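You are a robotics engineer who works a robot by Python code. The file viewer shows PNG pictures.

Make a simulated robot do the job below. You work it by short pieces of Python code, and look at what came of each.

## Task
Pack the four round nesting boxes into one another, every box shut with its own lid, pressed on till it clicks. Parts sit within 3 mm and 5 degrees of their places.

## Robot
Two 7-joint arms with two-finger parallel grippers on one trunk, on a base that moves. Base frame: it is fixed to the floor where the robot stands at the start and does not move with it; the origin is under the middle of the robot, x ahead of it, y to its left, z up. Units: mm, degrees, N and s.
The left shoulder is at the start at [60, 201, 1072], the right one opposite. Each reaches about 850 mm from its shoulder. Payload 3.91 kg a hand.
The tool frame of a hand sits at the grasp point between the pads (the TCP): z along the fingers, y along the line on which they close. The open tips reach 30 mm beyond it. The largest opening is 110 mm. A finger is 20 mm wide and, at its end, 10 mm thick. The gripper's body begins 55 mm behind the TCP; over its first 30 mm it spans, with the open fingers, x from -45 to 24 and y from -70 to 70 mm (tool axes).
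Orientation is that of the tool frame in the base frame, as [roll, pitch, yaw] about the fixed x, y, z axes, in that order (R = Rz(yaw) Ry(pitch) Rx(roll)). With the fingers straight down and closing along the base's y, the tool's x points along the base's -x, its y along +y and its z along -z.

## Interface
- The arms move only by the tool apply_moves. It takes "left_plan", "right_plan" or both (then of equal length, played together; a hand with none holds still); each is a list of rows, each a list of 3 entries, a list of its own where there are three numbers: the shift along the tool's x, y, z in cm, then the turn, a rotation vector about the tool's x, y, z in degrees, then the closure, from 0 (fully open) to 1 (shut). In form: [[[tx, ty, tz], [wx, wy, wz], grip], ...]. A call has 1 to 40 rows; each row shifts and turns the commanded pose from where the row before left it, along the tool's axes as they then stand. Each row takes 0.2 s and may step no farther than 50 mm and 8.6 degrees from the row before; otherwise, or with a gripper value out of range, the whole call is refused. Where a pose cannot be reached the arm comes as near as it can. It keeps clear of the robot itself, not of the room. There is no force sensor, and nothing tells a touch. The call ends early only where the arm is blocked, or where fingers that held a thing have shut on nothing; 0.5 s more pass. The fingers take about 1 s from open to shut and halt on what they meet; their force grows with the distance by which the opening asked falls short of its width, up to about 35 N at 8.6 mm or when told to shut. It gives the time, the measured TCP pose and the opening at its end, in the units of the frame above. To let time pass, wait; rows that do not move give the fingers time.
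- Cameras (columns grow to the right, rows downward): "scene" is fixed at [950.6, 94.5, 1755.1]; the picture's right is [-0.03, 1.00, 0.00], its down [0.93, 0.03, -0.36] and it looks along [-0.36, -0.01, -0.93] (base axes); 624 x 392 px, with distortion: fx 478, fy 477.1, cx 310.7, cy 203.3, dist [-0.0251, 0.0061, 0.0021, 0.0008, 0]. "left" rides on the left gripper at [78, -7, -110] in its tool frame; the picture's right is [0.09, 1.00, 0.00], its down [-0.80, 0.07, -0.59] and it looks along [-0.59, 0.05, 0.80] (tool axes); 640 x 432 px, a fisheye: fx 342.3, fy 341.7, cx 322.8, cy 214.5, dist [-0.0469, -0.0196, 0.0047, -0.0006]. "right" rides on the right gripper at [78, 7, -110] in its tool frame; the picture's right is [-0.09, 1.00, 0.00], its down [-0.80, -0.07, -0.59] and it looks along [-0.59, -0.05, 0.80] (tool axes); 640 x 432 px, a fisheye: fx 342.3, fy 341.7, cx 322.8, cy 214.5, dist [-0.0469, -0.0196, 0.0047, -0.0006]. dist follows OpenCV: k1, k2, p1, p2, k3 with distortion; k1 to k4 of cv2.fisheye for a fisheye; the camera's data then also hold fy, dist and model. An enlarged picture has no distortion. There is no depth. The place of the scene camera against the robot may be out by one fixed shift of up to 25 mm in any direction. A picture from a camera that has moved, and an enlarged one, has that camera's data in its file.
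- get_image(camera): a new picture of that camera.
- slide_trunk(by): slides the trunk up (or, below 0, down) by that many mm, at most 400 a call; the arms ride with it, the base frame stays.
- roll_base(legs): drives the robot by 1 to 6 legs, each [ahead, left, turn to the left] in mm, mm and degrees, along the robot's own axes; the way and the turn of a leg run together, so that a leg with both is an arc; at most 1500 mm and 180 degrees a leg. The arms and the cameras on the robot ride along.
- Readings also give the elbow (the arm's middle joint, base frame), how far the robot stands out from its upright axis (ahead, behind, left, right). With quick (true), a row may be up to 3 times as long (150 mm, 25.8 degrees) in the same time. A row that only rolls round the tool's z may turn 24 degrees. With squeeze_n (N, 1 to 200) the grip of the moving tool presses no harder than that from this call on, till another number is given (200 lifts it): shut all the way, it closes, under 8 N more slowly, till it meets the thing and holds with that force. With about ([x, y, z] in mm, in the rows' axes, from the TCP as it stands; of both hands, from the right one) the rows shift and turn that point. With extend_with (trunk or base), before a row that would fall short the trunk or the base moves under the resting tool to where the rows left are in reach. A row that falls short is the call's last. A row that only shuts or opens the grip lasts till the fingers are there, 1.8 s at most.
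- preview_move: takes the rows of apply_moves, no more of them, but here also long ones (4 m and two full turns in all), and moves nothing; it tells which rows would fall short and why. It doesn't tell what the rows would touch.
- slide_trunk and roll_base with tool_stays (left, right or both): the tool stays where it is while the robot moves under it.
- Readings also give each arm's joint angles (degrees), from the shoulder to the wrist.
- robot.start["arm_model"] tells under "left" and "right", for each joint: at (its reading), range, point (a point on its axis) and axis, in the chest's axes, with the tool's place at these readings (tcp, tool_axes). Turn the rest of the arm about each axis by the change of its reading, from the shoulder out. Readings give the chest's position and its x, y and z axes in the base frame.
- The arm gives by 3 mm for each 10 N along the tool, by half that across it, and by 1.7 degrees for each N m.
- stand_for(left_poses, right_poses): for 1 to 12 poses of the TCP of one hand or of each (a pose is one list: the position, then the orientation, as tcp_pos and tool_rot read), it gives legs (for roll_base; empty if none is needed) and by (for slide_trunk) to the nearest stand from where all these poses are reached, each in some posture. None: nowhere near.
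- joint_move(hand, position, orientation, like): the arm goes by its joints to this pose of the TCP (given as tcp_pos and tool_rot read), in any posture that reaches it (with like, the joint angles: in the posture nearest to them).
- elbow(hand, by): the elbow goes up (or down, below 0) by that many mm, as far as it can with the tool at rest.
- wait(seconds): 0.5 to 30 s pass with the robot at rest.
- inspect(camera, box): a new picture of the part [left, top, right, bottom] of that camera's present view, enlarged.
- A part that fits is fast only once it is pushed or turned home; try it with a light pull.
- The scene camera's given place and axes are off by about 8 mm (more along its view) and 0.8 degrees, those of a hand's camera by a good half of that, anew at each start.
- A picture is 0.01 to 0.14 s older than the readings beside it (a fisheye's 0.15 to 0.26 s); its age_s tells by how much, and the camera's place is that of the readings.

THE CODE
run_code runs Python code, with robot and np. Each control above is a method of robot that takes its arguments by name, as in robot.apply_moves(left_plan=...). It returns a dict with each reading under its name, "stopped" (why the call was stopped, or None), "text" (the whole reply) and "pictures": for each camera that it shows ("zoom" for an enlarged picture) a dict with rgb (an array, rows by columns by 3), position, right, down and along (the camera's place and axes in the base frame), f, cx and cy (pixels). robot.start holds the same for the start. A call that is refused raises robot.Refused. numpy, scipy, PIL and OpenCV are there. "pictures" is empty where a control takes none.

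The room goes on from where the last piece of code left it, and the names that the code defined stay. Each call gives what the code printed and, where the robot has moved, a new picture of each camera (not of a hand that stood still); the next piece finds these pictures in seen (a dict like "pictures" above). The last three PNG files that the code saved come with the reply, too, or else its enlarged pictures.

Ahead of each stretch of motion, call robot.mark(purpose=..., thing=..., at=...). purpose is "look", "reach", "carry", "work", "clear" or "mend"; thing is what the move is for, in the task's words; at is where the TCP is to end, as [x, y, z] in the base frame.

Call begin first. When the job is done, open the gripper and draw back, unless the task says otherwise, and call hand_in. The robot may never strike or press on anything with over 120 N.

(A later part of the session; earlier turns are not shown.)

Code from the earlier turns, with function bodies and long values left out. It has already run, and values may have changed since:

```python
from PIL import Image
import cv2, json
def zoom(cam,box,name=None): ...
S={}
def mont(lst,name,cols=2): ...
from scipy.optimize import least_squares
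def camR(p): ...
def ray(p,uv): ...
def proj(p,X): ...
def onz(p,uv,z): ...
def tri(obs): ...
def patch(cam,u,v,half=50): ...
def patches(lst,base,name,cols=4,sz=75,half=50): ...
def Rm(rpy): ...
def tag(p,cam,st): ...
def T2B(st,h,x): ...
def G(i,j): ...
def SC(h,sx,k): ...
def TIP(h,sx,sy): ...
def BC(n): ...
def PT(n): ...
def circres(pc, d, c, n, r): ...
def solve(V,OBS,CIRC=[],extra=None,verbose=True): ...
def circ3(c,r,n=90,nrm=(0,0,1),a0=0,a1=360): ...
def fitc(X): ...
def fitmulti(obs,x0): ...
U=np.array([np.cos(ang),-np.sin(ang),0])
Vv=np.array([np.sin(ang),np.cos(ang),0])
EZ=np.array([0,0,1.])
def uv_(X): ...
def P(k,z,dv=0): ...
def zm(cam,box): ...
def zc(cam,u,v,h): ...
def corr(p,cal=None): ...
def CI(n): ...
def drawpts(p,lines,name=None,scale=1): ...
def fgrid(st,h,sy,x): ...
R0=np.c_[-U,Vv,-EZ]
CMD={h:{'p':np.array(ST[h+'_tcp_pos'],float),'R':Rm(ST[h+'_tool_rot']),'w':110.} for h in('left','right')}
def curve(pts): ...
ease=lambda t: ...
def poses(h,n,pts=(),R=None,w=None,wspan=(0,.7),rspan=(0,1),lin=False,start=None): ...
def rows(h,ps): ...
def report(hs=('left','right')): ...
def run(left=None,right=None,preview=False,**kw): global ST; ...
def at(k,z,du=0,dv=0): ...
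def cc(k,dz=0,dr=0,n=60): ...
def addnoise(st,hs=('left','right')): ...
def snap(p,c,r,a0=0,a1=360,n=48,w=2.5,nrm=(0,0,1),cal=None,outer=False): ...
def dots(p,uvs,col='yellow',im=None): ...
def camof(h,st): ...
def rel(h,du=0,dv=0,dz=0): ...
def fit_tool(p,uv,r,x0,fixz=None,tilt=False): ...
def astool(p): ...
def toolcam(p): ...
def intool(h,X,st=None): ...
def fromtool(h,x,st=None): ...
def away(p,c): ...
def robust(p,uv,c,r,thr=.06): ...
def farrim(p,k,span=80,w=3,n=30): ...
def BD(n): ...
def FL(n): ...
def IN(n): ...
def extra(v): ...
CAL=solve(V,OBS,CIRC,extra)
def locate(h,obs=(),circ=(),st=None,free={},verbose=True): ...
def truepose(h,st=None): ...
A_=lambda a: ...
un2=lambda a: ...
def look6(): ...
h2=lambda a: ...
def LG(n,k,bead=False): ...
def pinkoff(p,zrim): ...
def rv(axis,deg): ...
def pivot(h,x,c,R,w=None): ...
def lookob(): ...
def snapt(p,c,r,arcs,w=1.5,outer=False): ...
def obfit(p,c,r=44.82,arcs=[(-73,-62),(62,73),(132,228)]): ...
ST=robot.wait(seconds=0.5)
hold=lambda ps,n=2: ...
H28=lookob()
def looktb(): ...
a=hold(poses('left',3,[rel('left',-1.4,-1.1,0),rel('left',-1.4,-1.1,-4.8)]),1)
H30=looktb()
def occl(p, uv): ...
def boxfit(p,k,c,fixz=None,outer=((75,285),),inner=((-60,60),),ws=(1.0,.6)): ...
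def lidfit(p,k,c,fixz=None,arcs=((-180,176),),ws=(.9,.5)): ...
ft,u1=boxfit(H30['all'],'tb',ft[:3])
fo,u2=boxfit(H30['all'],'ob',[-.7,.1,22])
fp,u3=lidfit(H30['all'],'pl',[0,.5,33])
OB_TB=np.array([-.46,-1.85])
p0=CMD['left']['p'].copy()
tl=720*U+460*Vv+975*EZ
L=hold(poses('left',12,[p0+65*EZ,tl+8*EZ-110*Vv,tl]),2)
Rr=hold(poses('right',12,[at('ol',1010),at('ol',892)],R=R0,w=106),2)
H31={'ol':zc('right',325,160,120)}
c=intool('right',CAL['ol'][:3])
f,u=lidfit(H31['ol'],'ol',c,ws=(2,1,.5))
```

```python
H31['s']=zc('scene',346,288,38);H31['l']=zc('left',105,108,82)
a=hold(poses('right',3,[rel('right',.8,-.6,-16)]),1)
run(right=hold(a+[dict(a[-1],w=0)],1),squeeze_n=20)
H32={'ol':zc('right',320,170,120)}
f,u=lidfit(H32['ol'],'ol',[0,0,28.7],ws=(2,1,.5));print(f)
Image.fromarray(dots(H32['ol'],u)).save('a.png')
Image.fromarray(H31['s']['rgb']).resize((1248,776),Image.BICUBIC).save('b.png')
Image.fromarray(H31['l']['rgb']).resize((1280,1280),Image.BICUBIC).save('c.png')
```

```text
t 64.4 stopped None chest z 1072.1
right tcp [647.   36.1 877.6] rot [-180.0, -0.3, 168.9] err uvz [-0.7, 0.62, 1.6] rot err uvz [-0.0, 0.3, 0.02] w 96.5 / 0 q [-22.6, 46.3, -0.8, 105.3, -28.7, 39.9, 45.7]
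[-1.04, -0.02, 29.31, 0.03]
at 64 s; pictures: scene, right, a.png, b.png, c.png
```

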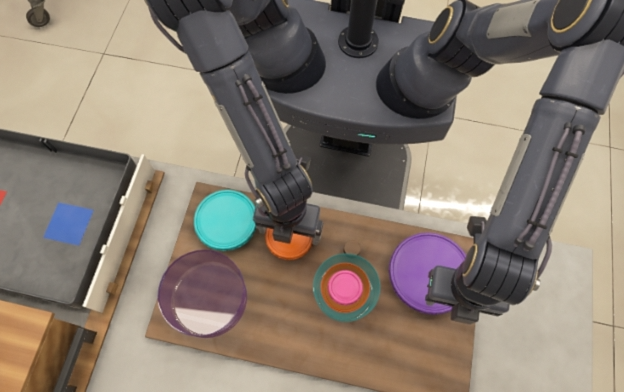

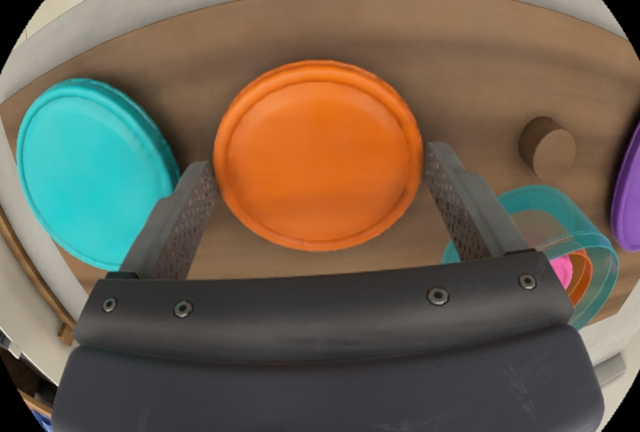

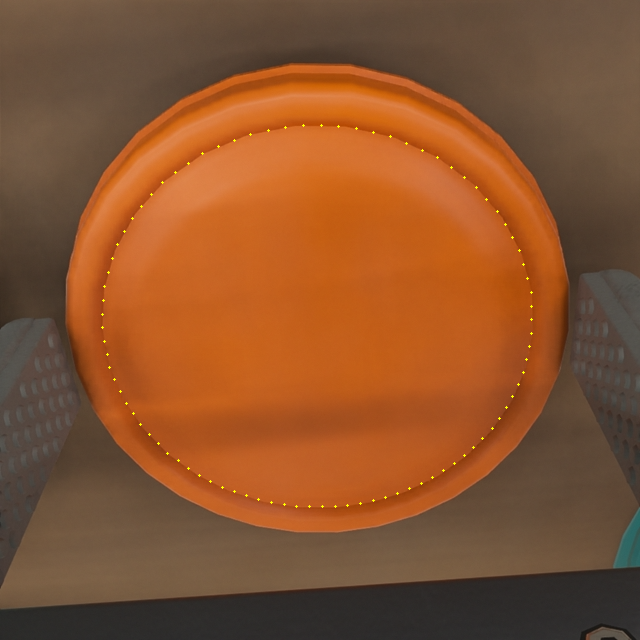

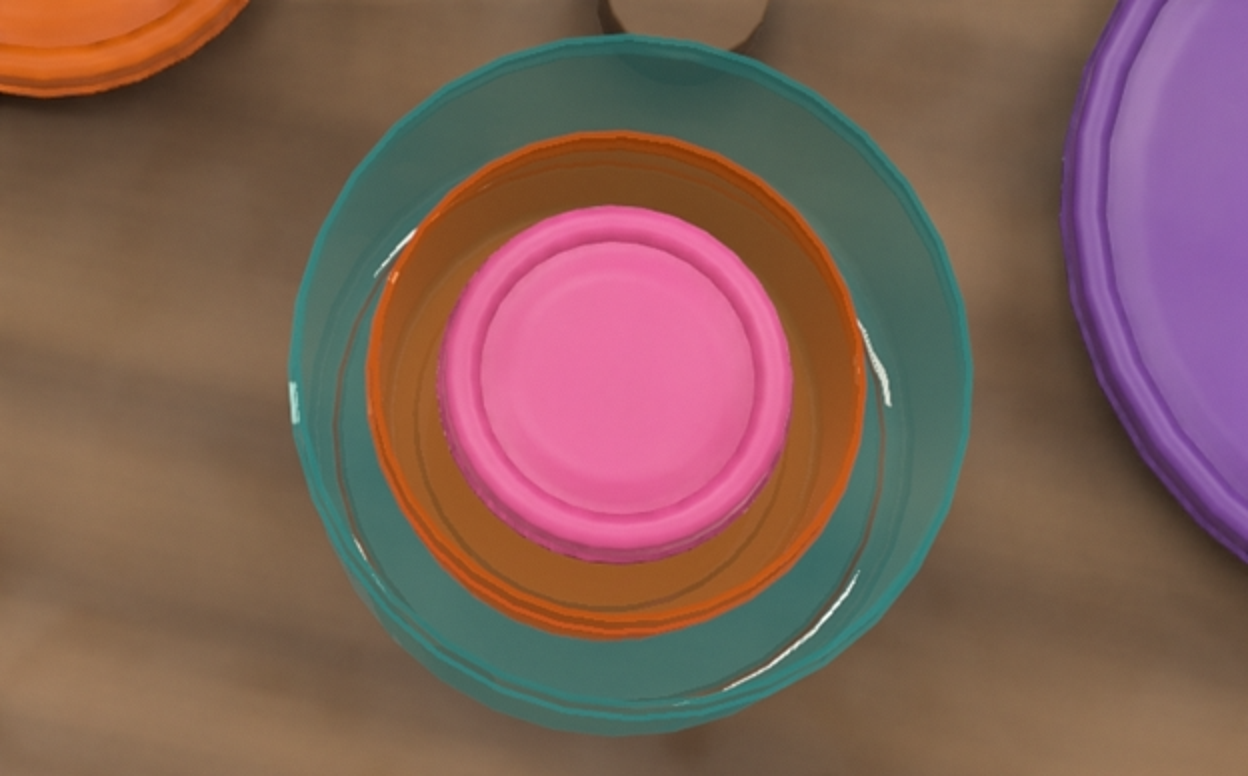

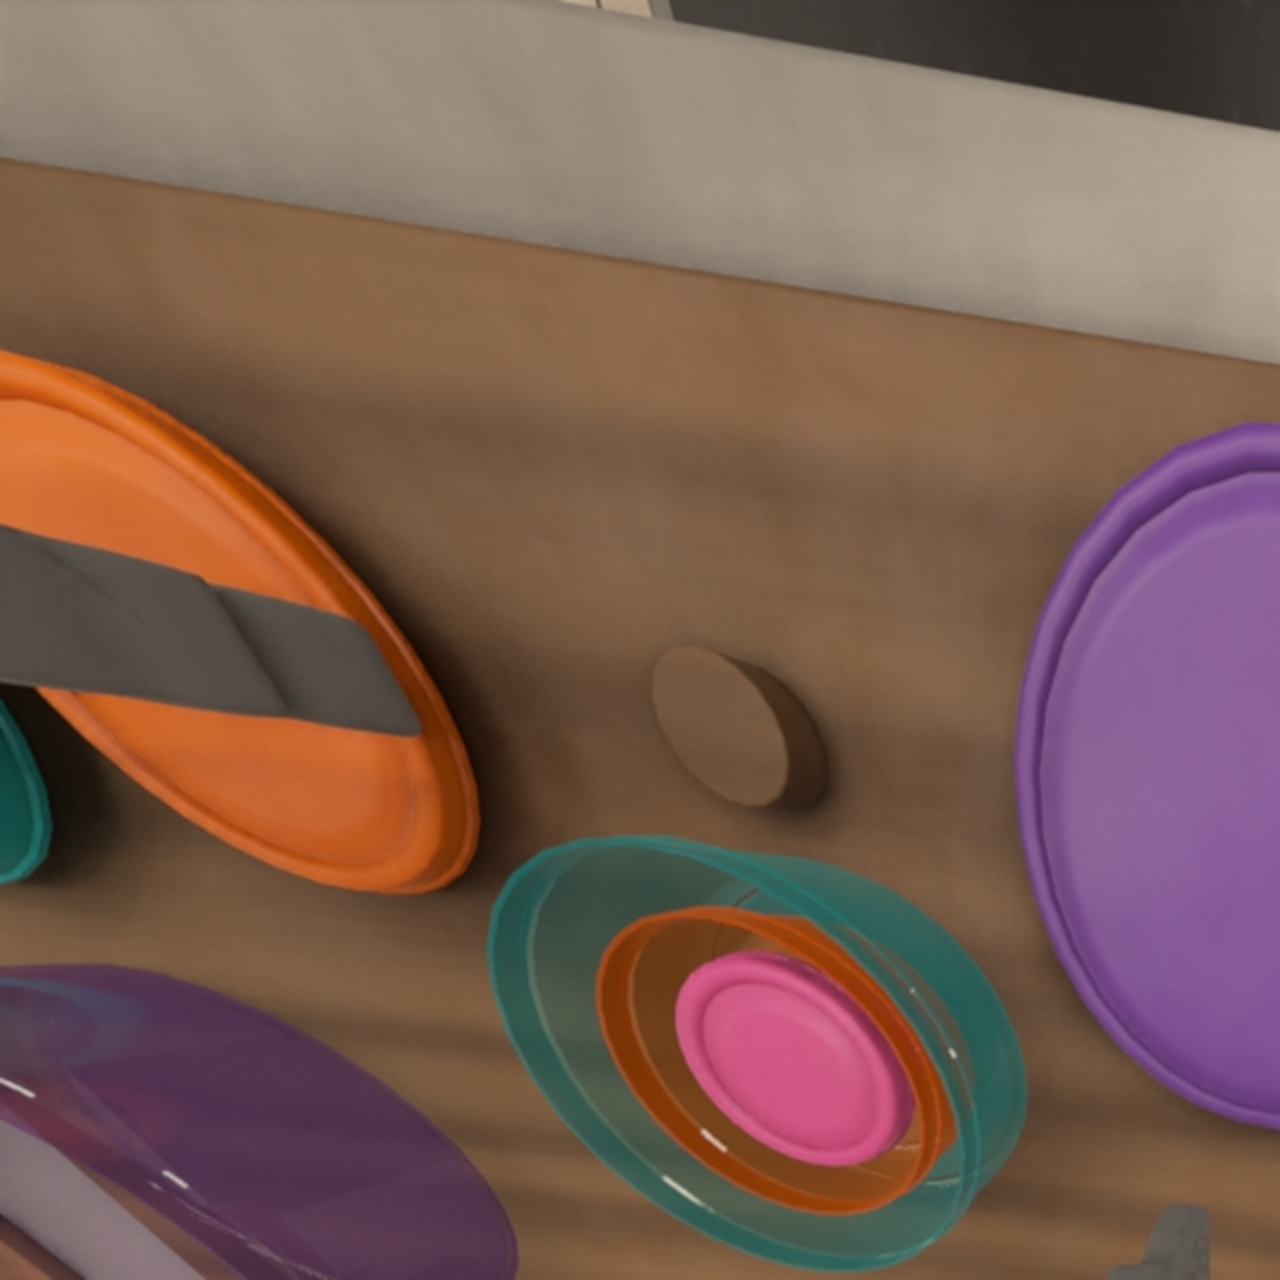

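```python
def worldfit(p,c,R,outer=None,inner=None,ws=(1.5,.7),fixr=True):
    q=corr(p);c=np.array(c,float);a=away(p,c)
    for w in ws:
        uo=snap(p,c,R,a-outer,a+outer,50,w);do=ray(q,uo);di=None;ui=np.zeros((0,2))
        if inner: ui=snap(p,c,R-1.33,a+180-inner,a+180+inner,30,w*.6);di=ray(q,ui)
        s=least_squares(lambda x:np.r_[circres(q,do,np.r_[x,c[2]],EZ,R),circres(q,di,np.r_[x,c[2]],EZ,R-1.33) if inner else []],c[:2],loss='cauchy',f_scale=.03);c[:2]=s.x
    return c,np.r_[uo,ui]
ct=CAL['tb'][:3].copy();co=ct+OB_TB[0]*U+OB_TB[1]*Vv-11.9*EZ;cp=co-11.1*EZ
for nm,c,R,o in(('teal',ct,60.67,95),('orange',co,44.82,95),('pink',cp,25.25,175)): print(nm,np.round(uv_(worldfit(H31['s'],c,R,o)[0]),2).tolist())
CAL['ob'][:3]=co
p0=CMD['right']['p'].copy();tgt=np.r_[co[:2],922.5]+0.2*U
robot.mark(purpose='carry',thing='lid of the orange box',at=tgt.tolist())
run(right=hold(poses('right',11,[p0+55*EZ,p0+85*EZ+.15*(tgt-p0),tgt+32*EZ-.03*(tgt-p0),tgt+18*EZ,tgt]),2))
def lookol():
    H={'r':zc('right',320,160,150),'l':zc('left',100,120,62)}
    Image.fromarray(H['r']['rgb']).resize((1280,1280),Image.BICUBIC).save('a.png');Image.fromarray(H['l']['rgb']).resize((1280,1280),Image.BICUBIC).save('b.png');return H
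H33=lookol()
```

```text
teal [[713.39, 288.91, 891.52]]
orange [[712.96, 287.03, 879.62]]
pink [[711.48, 287.34, 868.52]]
t 67.1 stopped None chest z 1072.3
right tcp [754.9 144.3 923.2] rot [-179.9, -0.3, 168.9] err uvz [-0.16, -0.01, 0.7] rot err uvz [-0.1, 0.3, 0.02] w 96.5 / 0 q [-29.6, 61.1, 4.5, 70.4, -23.7, 61.9, 45.7]
at 67 s; pictures: scene, right, a.png, b.png
```

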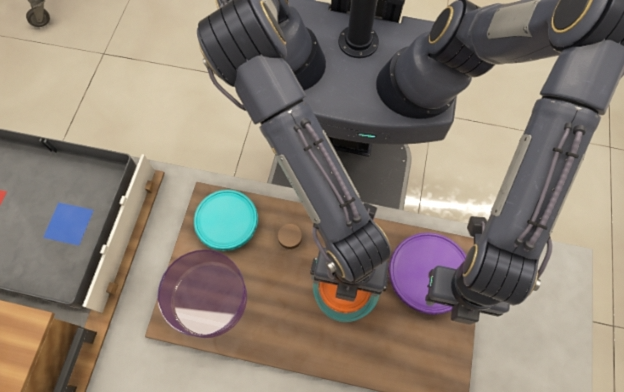

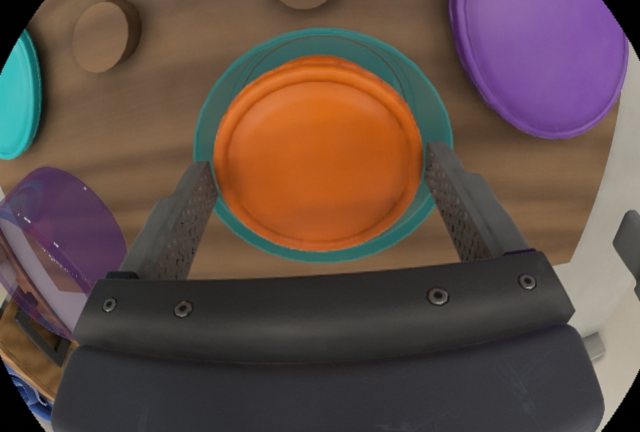

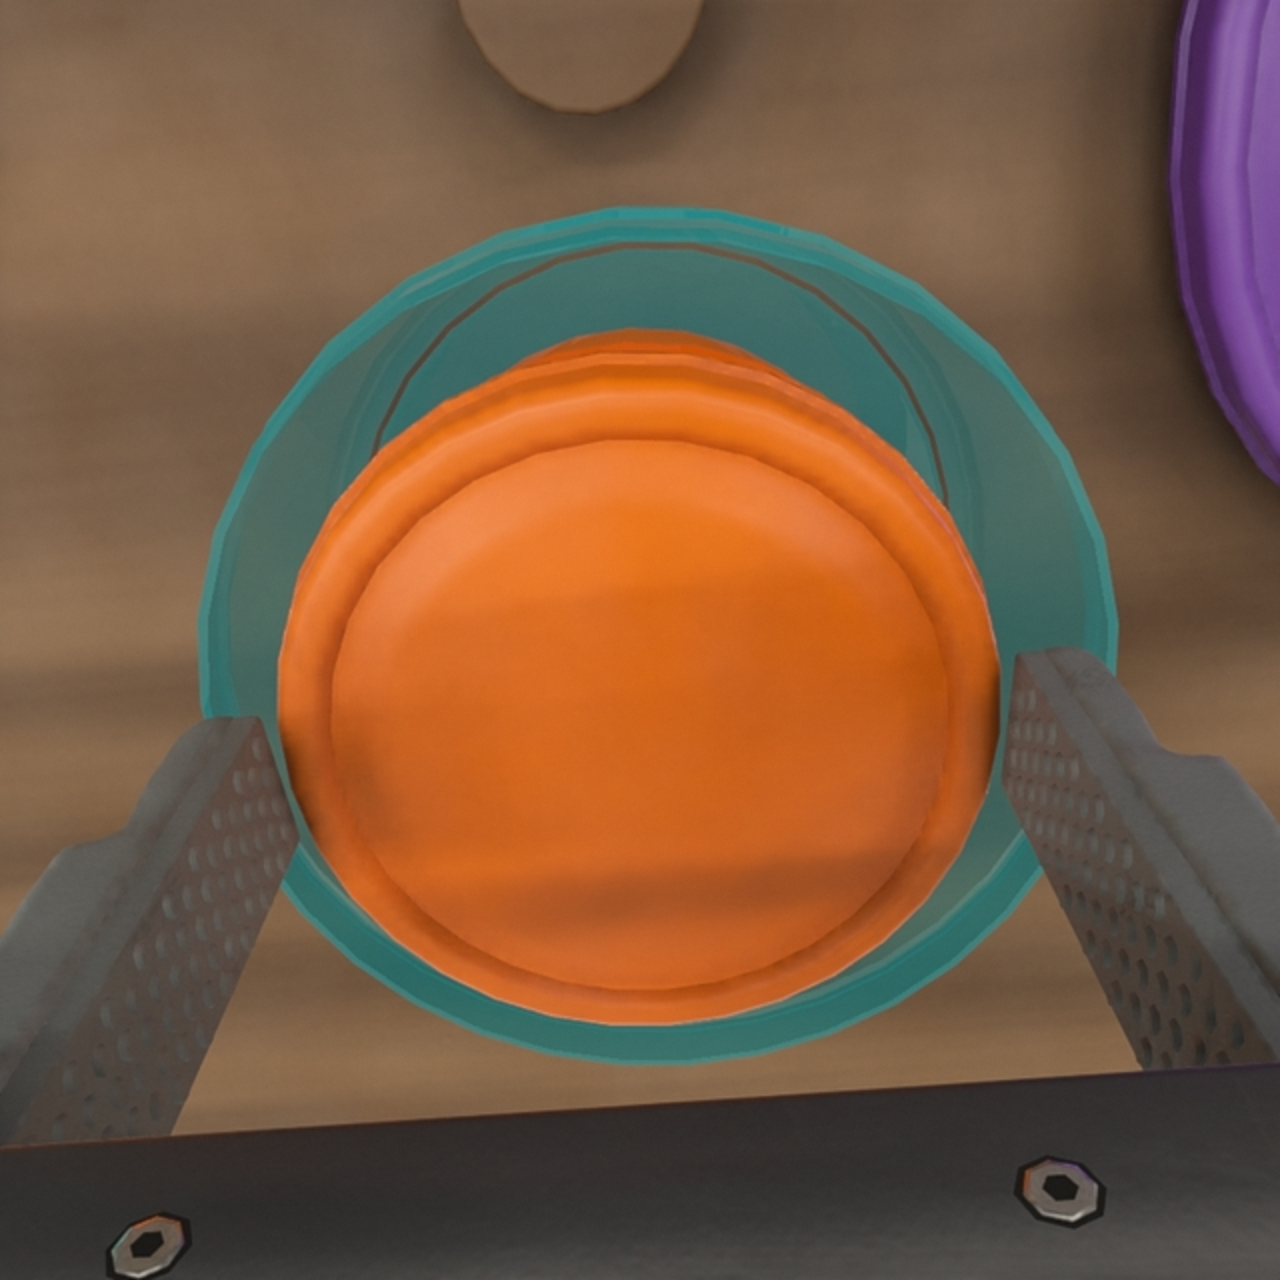

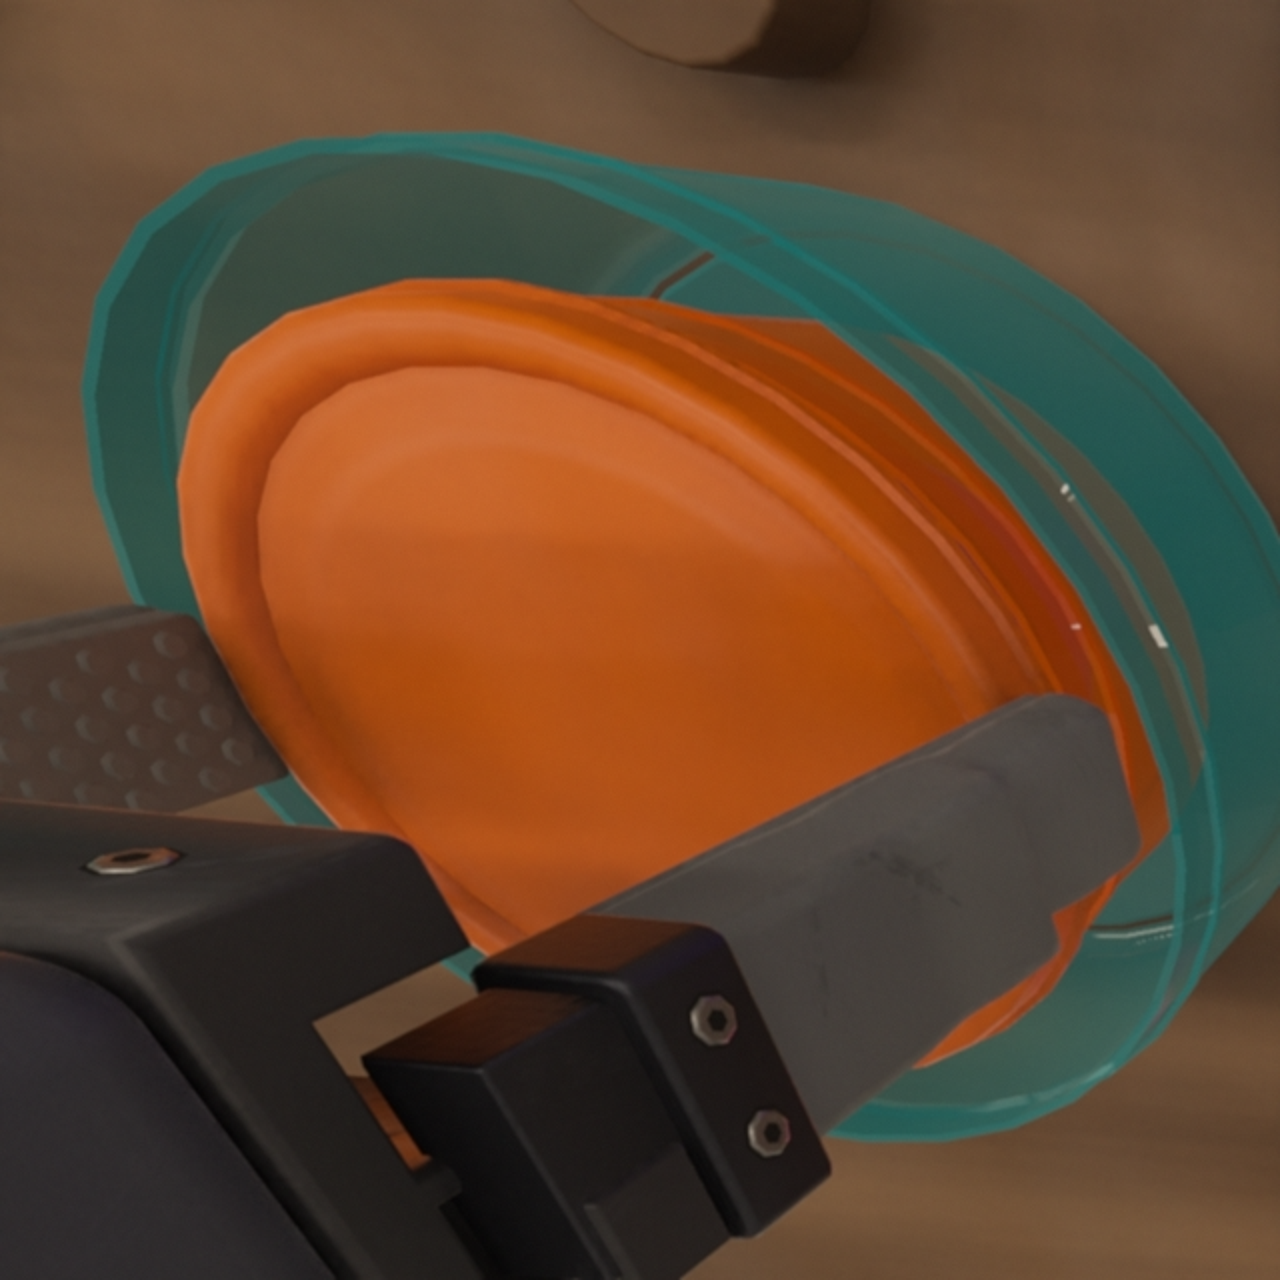

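```python
def measure_ol(H,show=True):
    ft,u1=boxfit(H['r'],'tb',intool('right',CAL['tb'][:3]),ws=(2,1,.6));fl,u2=lidfit(H['r'],'ol',[-1,0,29.3])
    ub=snapt(H['r'],np.array(fl[:3])+[0,0,7],48.4,[(-62,-32),(32,62)],1.0)
    fb=fit_tool(H['r'],ub,48.4,[0,0,36],fixz=fl[2]+7)
    print('teal',ft,'lid',fl,'lid by bead',fb)
    Rt=Rm(ST['right_tool_rot']);d=uv_(Rt@(np.array(fl[:3])-ft[:3]))[0];print('lid-orange uv',np.round(d[:2]-OB_TB,2).tolist(),'tips above rim',round(ft[2]-29.5,2))
    return ft,fl,u1,u2,ub
ft,fl,u1,u2,ub=measure_ol(H33)
kl='n_left_%.1f'%ST['t'];CAL[kl]=np.zeros(6);CAL['lid']=np.r_[fromtool('right',fl[:3]),0,0];CAL['lb']=np.array([7.3,7.])
l=H33['l']
cs=[(H33['r'],u1[:-30],CI('tb'),.1),(H33['r'],u1[-30:],IN('tb'),.1),(H33['r'],u2[::2],LG('lid','ol'),.1),(H33['r'],ub,LG('lid','ol',True),.1),
(H33['r'],h2([(660,244),(440,334),(865,330),(378,445),(943,485)]),FL('tb'),.06),(H33['r'],h2([(640,339),(710,344),(560,351)]),BD('ob'),.06),
(l,h2([(81,390),(95,300),(140,220),(215,168),(95,500),(128,600),(930,1143),(1040,1113),(1185,865)]),CI('tb'),.04),
(l,h2([(1172,865),(720,258),(1075,595),(93,390)]),IN('tb'),.04),(l,h2([(1222,860),(770,233)]),BD('tb'),.04),
(l,h2([(258,540),(300,412),(420,367),(600,389),(760,478),(880,590),(290,660)]),LG('lid','ol'),.04),
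(l,h2([(800,394),(940,527),(1030,660),(600,303)]),LG('lid','ol',True),.04),(l,h2([(1080,622),(800,349),(940,463),(650,298)]),BD('ob'),.04)]
locate('right',[],cs,free={'lid':[5,5,5,.4,.4],'lb':[.3,1],'ob':[.3,.3,.3,.01],kl:[.8,.8,.8,.1,.1,.1]})
print('lid',np.round(CAL['lid'],2).tolist(),np.round(CAL['lb'],2).tolist(),'lid-box uvz',np.round(uv_(CAL['lid'][:3]-CAL['ob'][:3]),2).tolist())
```

```text
teal [-0.06, 2.52, 30.95, 0.05] lid [-0.97, -0.03, 29.15, 0.04] lid by bead [-0.06, -0.03, 36.15, 0.0, 0.0, 0.05]
lid-orange uv [1.38, -0.7] tips above rim 1.45
rms [1.2, 0.4, 0.5, 0.6, 0.4, 1.9, 1.1, 1.3, 0.5, 1.7, 1.6, 3.0, 4.2]
n_right_67.1 [0.08, -0.36, 0.53, 0.49, 0.02, 0.01, 0.97, -0.27, 0.14, -0.42, 0.25, 0.52, -0.47, -0.4, 0.08, 0.09, 0.0, -0.17, -0.84, 0.28, -0.05, -0.07, -0.07]
lid [755.94, 143.39, 893.1, -0.42, 0.25] [7.82, 6.53] lid-box uvz [[1.63, -0.7, 13.38]]
at 67 s; pictures: none, as the robot has not moved
```

```python
H33['s']=zc('scene',346,300,32)
H33['rn']=zc('right',320,62,48)
Image.fromarray(H33['s']['rgb']).resize((1248,776),Image.BICUBIC).save('a.png')
Image.fromarray(H33['rn']['rgb']).resize((1280,1280),Image.BICUBIC).save('b.png')
for k in('ol','pl','tl','vl'):
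    p=S[k];c=CAL[k][:3]-6.8*EZ;a=away(p,c);uv=snap(p,c,CAL[k][3]+7.4,a+70,a+290,80,1.2,outer=True);print(k,np.round(fitc(onz(corr(p),uv,c[2]))-np.r_[c[:2],CAL[k][3],0],2).tolist())
```

```text
ol [-0.13, -0.24, 7.75, 0.13]
pl [-0.1, -0.25, 7.63, 0.08]
tl [-0.23, -0.26, 7.89, 0.17]
vl [-0.21, -0.38, 7.57, 0.45]
at 67 s; pictures: a.png, b.png
```

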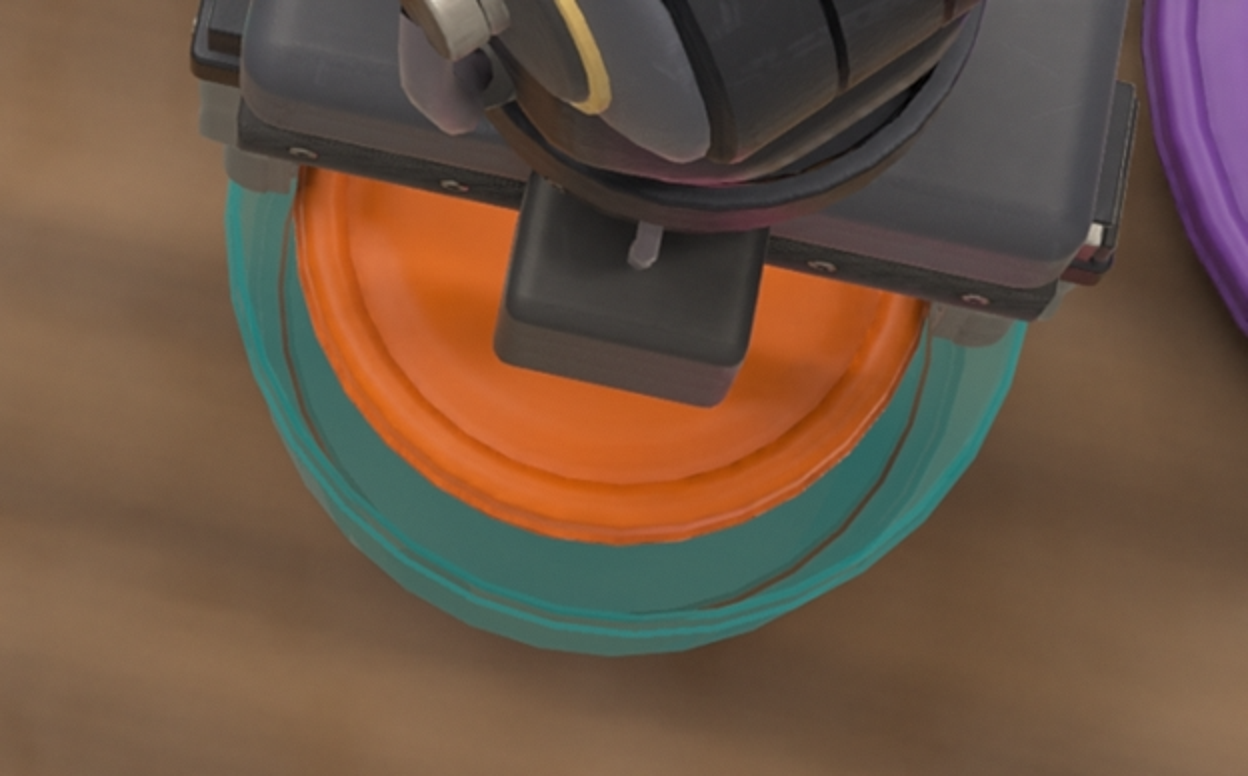

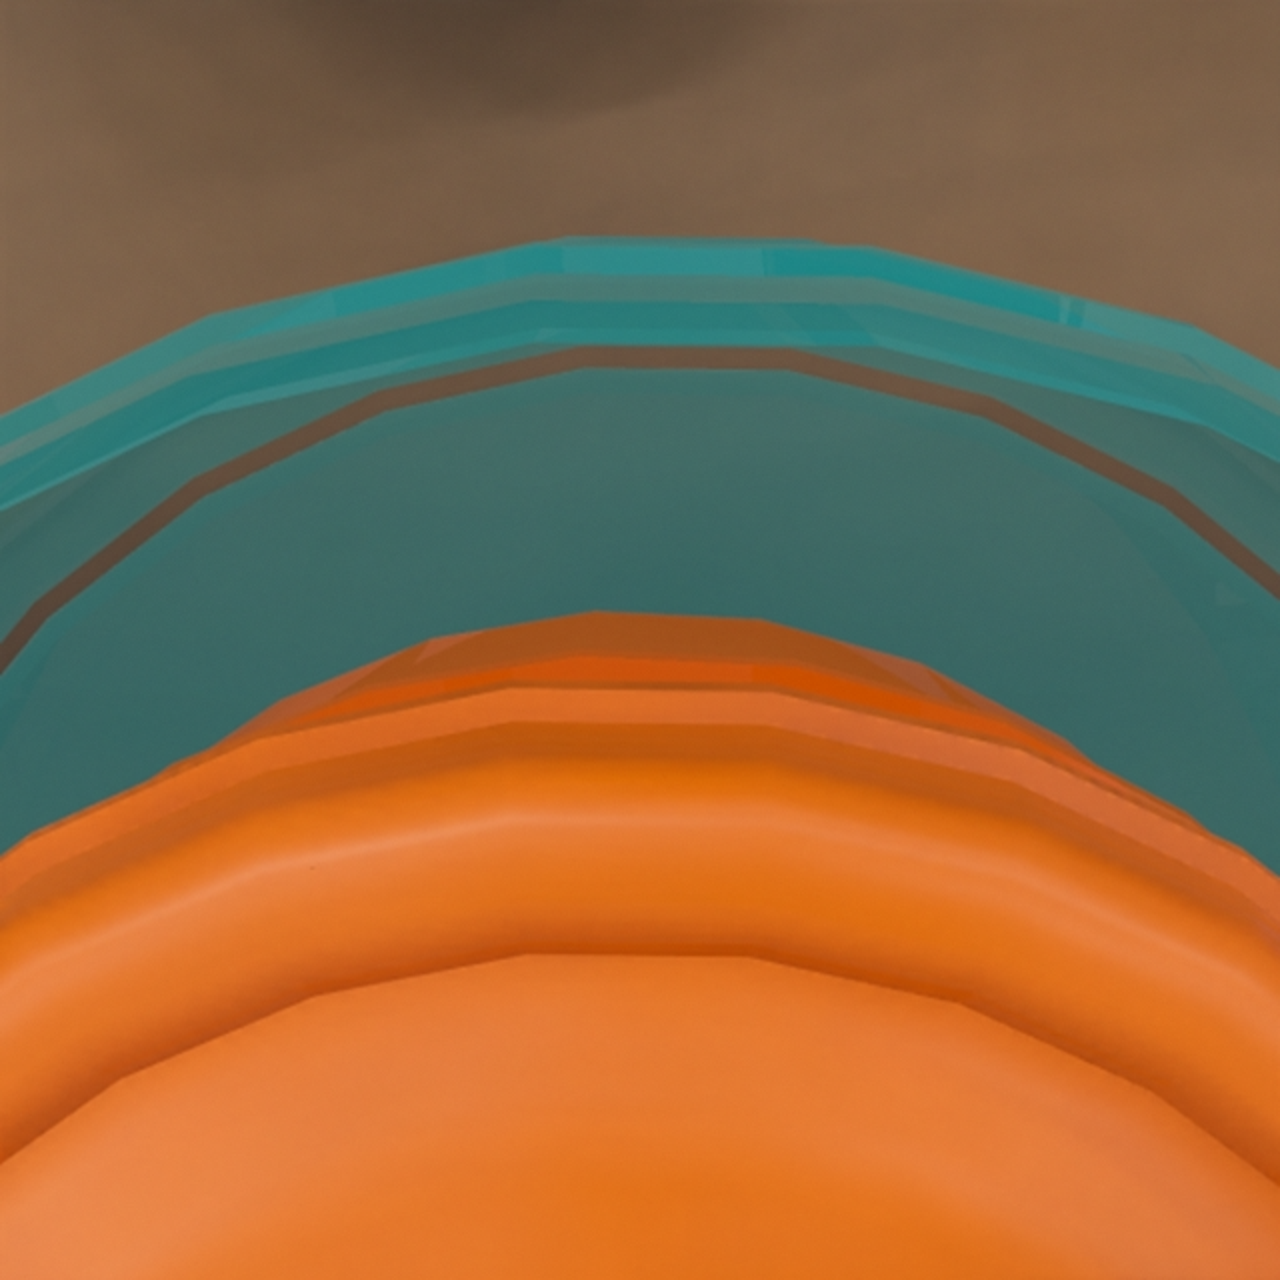

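```python
def scenelid(p,c,r,a0,a1):
    uv=snap(p,c,r,a0,a1,60,1.5);q=corr(p);d=ray(q,uv)
    s=least_squares(lambda x:circres(q,d,np.r_[x,c[2]],EZ,r),c[:2],loss='cauchy',f_scale=.02);return np.r_[s.x,c[2]],fitc(onz(q,uv,c[2]))
c,fr=scenelid(H33['s'],CAL['lid'][:3]-6.8*EZ,48.8,-85,62)
print(np.round(uv_(c),2).tolist(),np.round(uv_(np.r_[fr[:2],0]),2).tolist(),fr[2],'box by scene 712.96 287.03')
ub=snapt(H33['r'],np.array(fl[:3])+[0,0,7],48.8,[(-62,-32),(32,62)],1.0);print(fit_tool(H33['r'],ub,48.8,[0,0,36],fixz=fl[2]+7))
print('lid bead vertices',fit_tool(H33['rn'],h2([(30,836),(250,742),(508,687),(775,691),(1025,748),(1240,852)]),49.0,[0,0,36],fixz=35.7))
print('box bead vertices',fit_tool(H33['rn'],h2([(345,688),(572,654),(805,666),(1020,722)]),45.55,[0,0,36],fixz=30.95+11.9+9.8))
```

```text
[[713.83, 286.51, 886.3]] [[713.72, 286.51, 0.0]] 48.89356310288828 box by scene 712.96 287.03
[-0.62, -0.03, 36.15, 0.0, 0.0, 0.04]
lid bead vertices [-0.93, 0.06, 35.7, 0.0, 0.0, 0.02]
box bead vertices [0.54, 0.63, 52.65, 0.0, 0.0, 0.05]
at 67 s; pictures: none, as the robot has not moved
```

```python
run(right=hold(poses('right',3,[rel('right',-1.15,.6,-.6)]),3))
H34=lookol();r=measure_ol(H34)
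H34['s']=zc('scene',346,300,32);print(np.round(uv_(scenelid(H34['s'],CAL['ob'][:3]+6*EZ,48.8,-85,62)[0])[0,:2]-[712.96,287.03],2).tolist())
mont([H34['r']['rgb'],H34['l']['rgb']],'a');Image.fromarray(H34['s']['rgb']).save('b.png')
```

```text
t 68.4 stopped None chest z 1072.3
right tcp [752.4 144.  922.1] rot [-179.9, -0.3, 168.9] err uvz [-1.41, -1.38, 0.2] rot err uvz [-0.1, 0.3, 0.02] w 96.5 / 0 q [-29.8, 60.8, 4.5, 71.2, -23.7, 61.5, 46.0]
teal [-3.01, 2.53, 29.79, 0.04] lid [-0.96, -0.04, 29.15, 0.04] lid by bead [-0.08, -0.04, 36.15, 0.0, 0.0, 0.06]
lid-orange uv [-1.59, -0.72] tips above rim 0.29
[-1.47, -0.65]
at 68 s; pictures: scene, a.png, b.png
```

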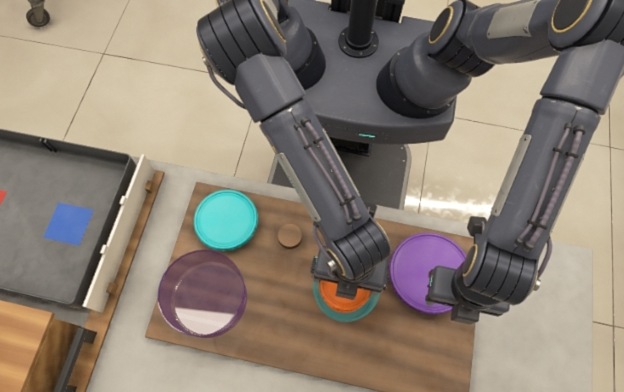

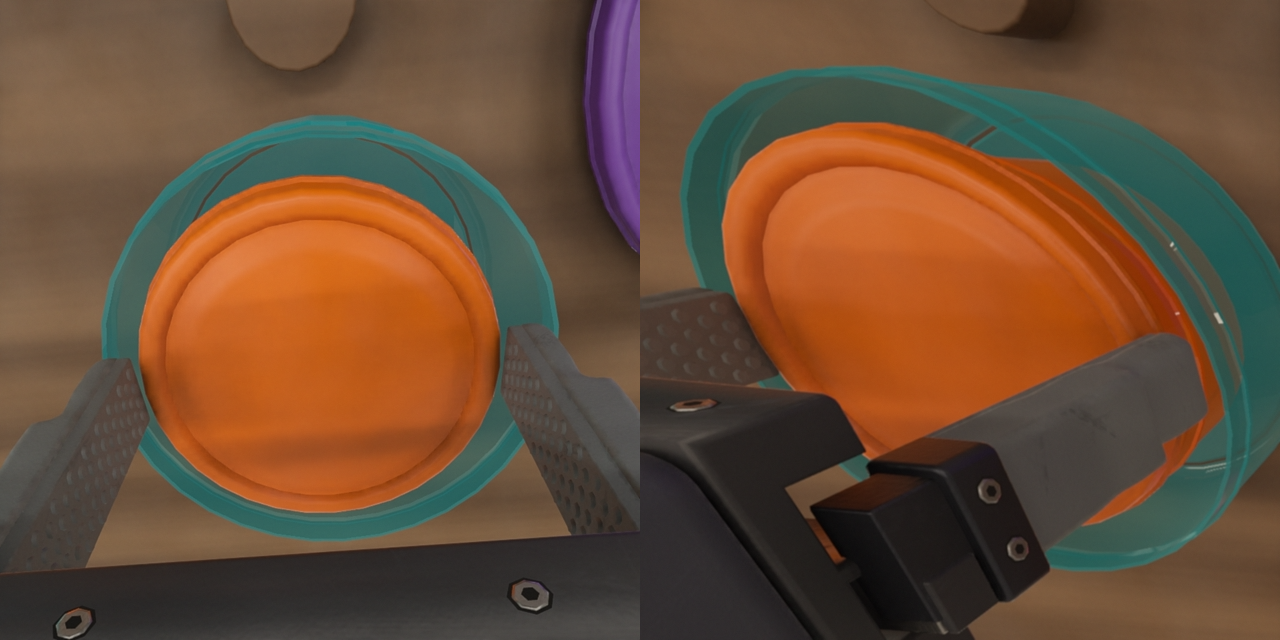

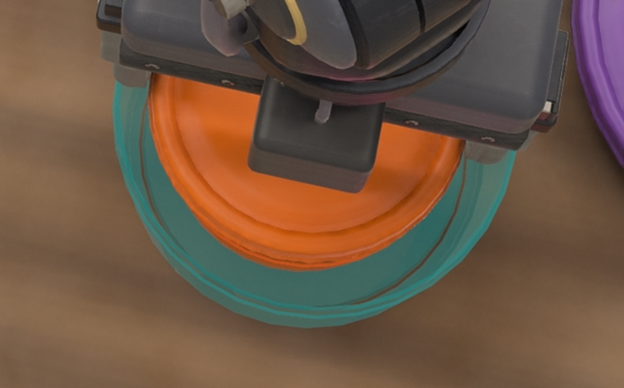

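```python
def chk():
    H=lookol();r=measure_ol(H)
    H['s']=zc('scene',346,300,32);print('scene',np.round(uv_(scenelid(H['s'],CAL['ob'][:3]+6*EZ,48.8,-85,62)[0])[0,:2]-[712.96,287.03],2).tolist())
    mont([H['r']['rgb'],H['l']['rgb']],'a');Image.fromarray(H['s']['rgb']).save('b.png');return H
run(right=hold(poses('right',1,[rel('right',1.4,.5,.3)]),3))
H35=chk()
```

```text
t 69.3 stopped None chest z 1072.3
right tcp [754.  144.8 922.4] rot [-179.9, -0.3, 168.9] err uvz [-1.39, -0.79, 0.2] rot err uvz [-0.1, 0.3, 0.02] w 96.5 / 0 q [-29.8, 61.0, 4.5, 70.6, -23.7, 61.9, 45.8]
teal [-1.29, 1.5, 30.31, 0.03] lid [-0.96, -0.03, 29.16, 0.05] lid by bead [-0.06, -0.04, 36.16, 0.0, 0.0, 0.06]
lid-orange uv [0.14, 0.32] tips above rim 0.81
scene [-0.15, 0.38]
at 69 s; pictures: scene, a.png, b.png
```

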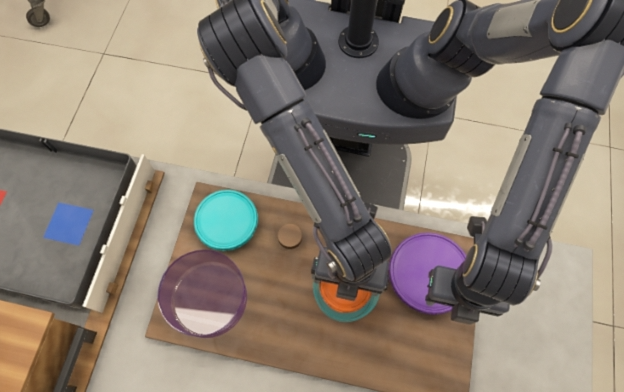

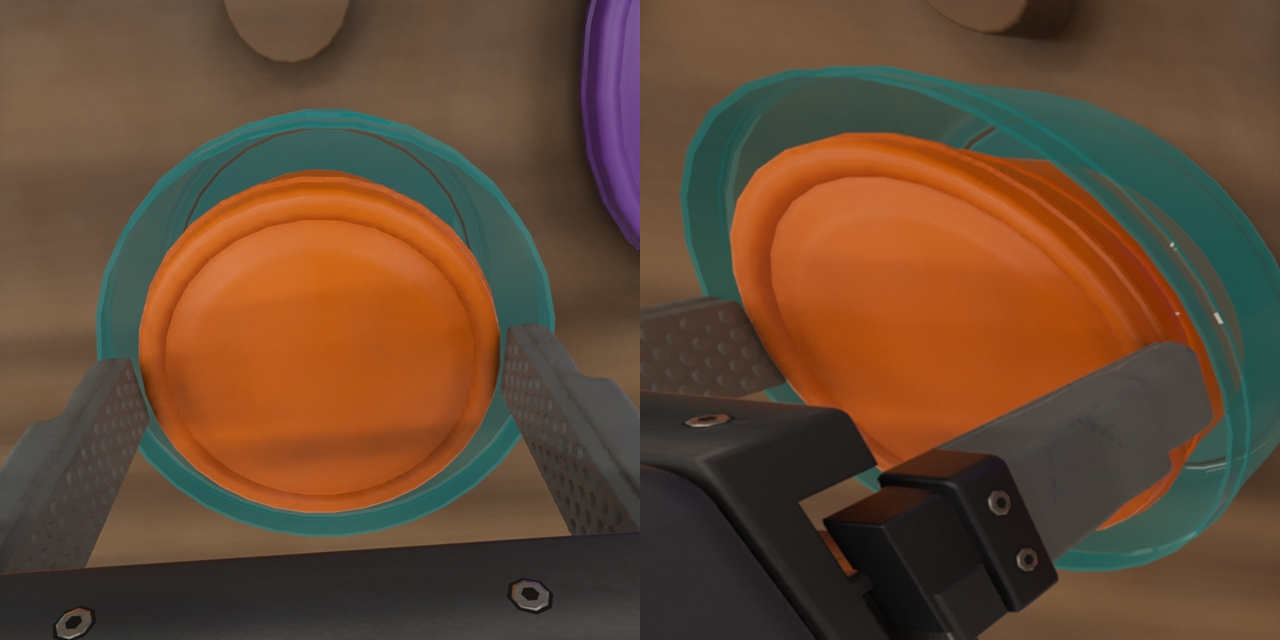

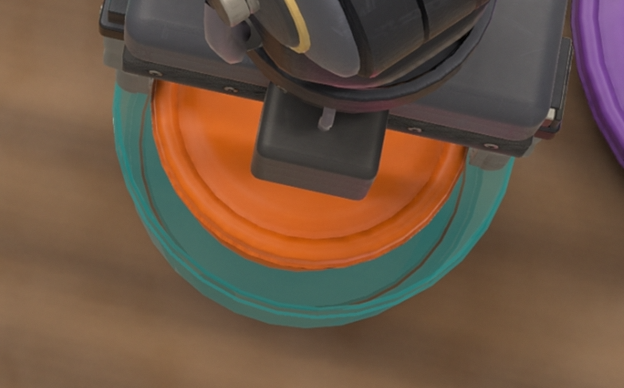

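```python
run(right=hold([dict(CMD['right'],w=103)],1))
H36=lookol()
ft,u1=boxfit(H36['r'],'tb',[-1.3,1.5,30.3]);fl,u2=lidfit(H36['r'],'ol',[-1,0,38],ws=(3,2,1,.5));print(ft,fl)
H36['s']=zc('scene',346,300,32);Image.fromarray(H36['s']['rgb']).save('c.png')
```

```text
t 70.3 stopped None chest z 1072.3
right tcp [753.3 144.  921.9] rot [-179.9, -0.4, 168.9] err uvz [-1.93, -1.71, -0.3] rot err uvz [-0.1, 0.4, 0.02] w 102.6 / 103 q [-29.8, 61.2, 4.5, 70.4, -23.7, 61.9, 45.8]
[-1.17, 1.36, 29.51, 0.04] [0.2, 0.78, 34.51, 0.12]
at 70 s; pictures: scene, right, a.png, b.png, c.png
```

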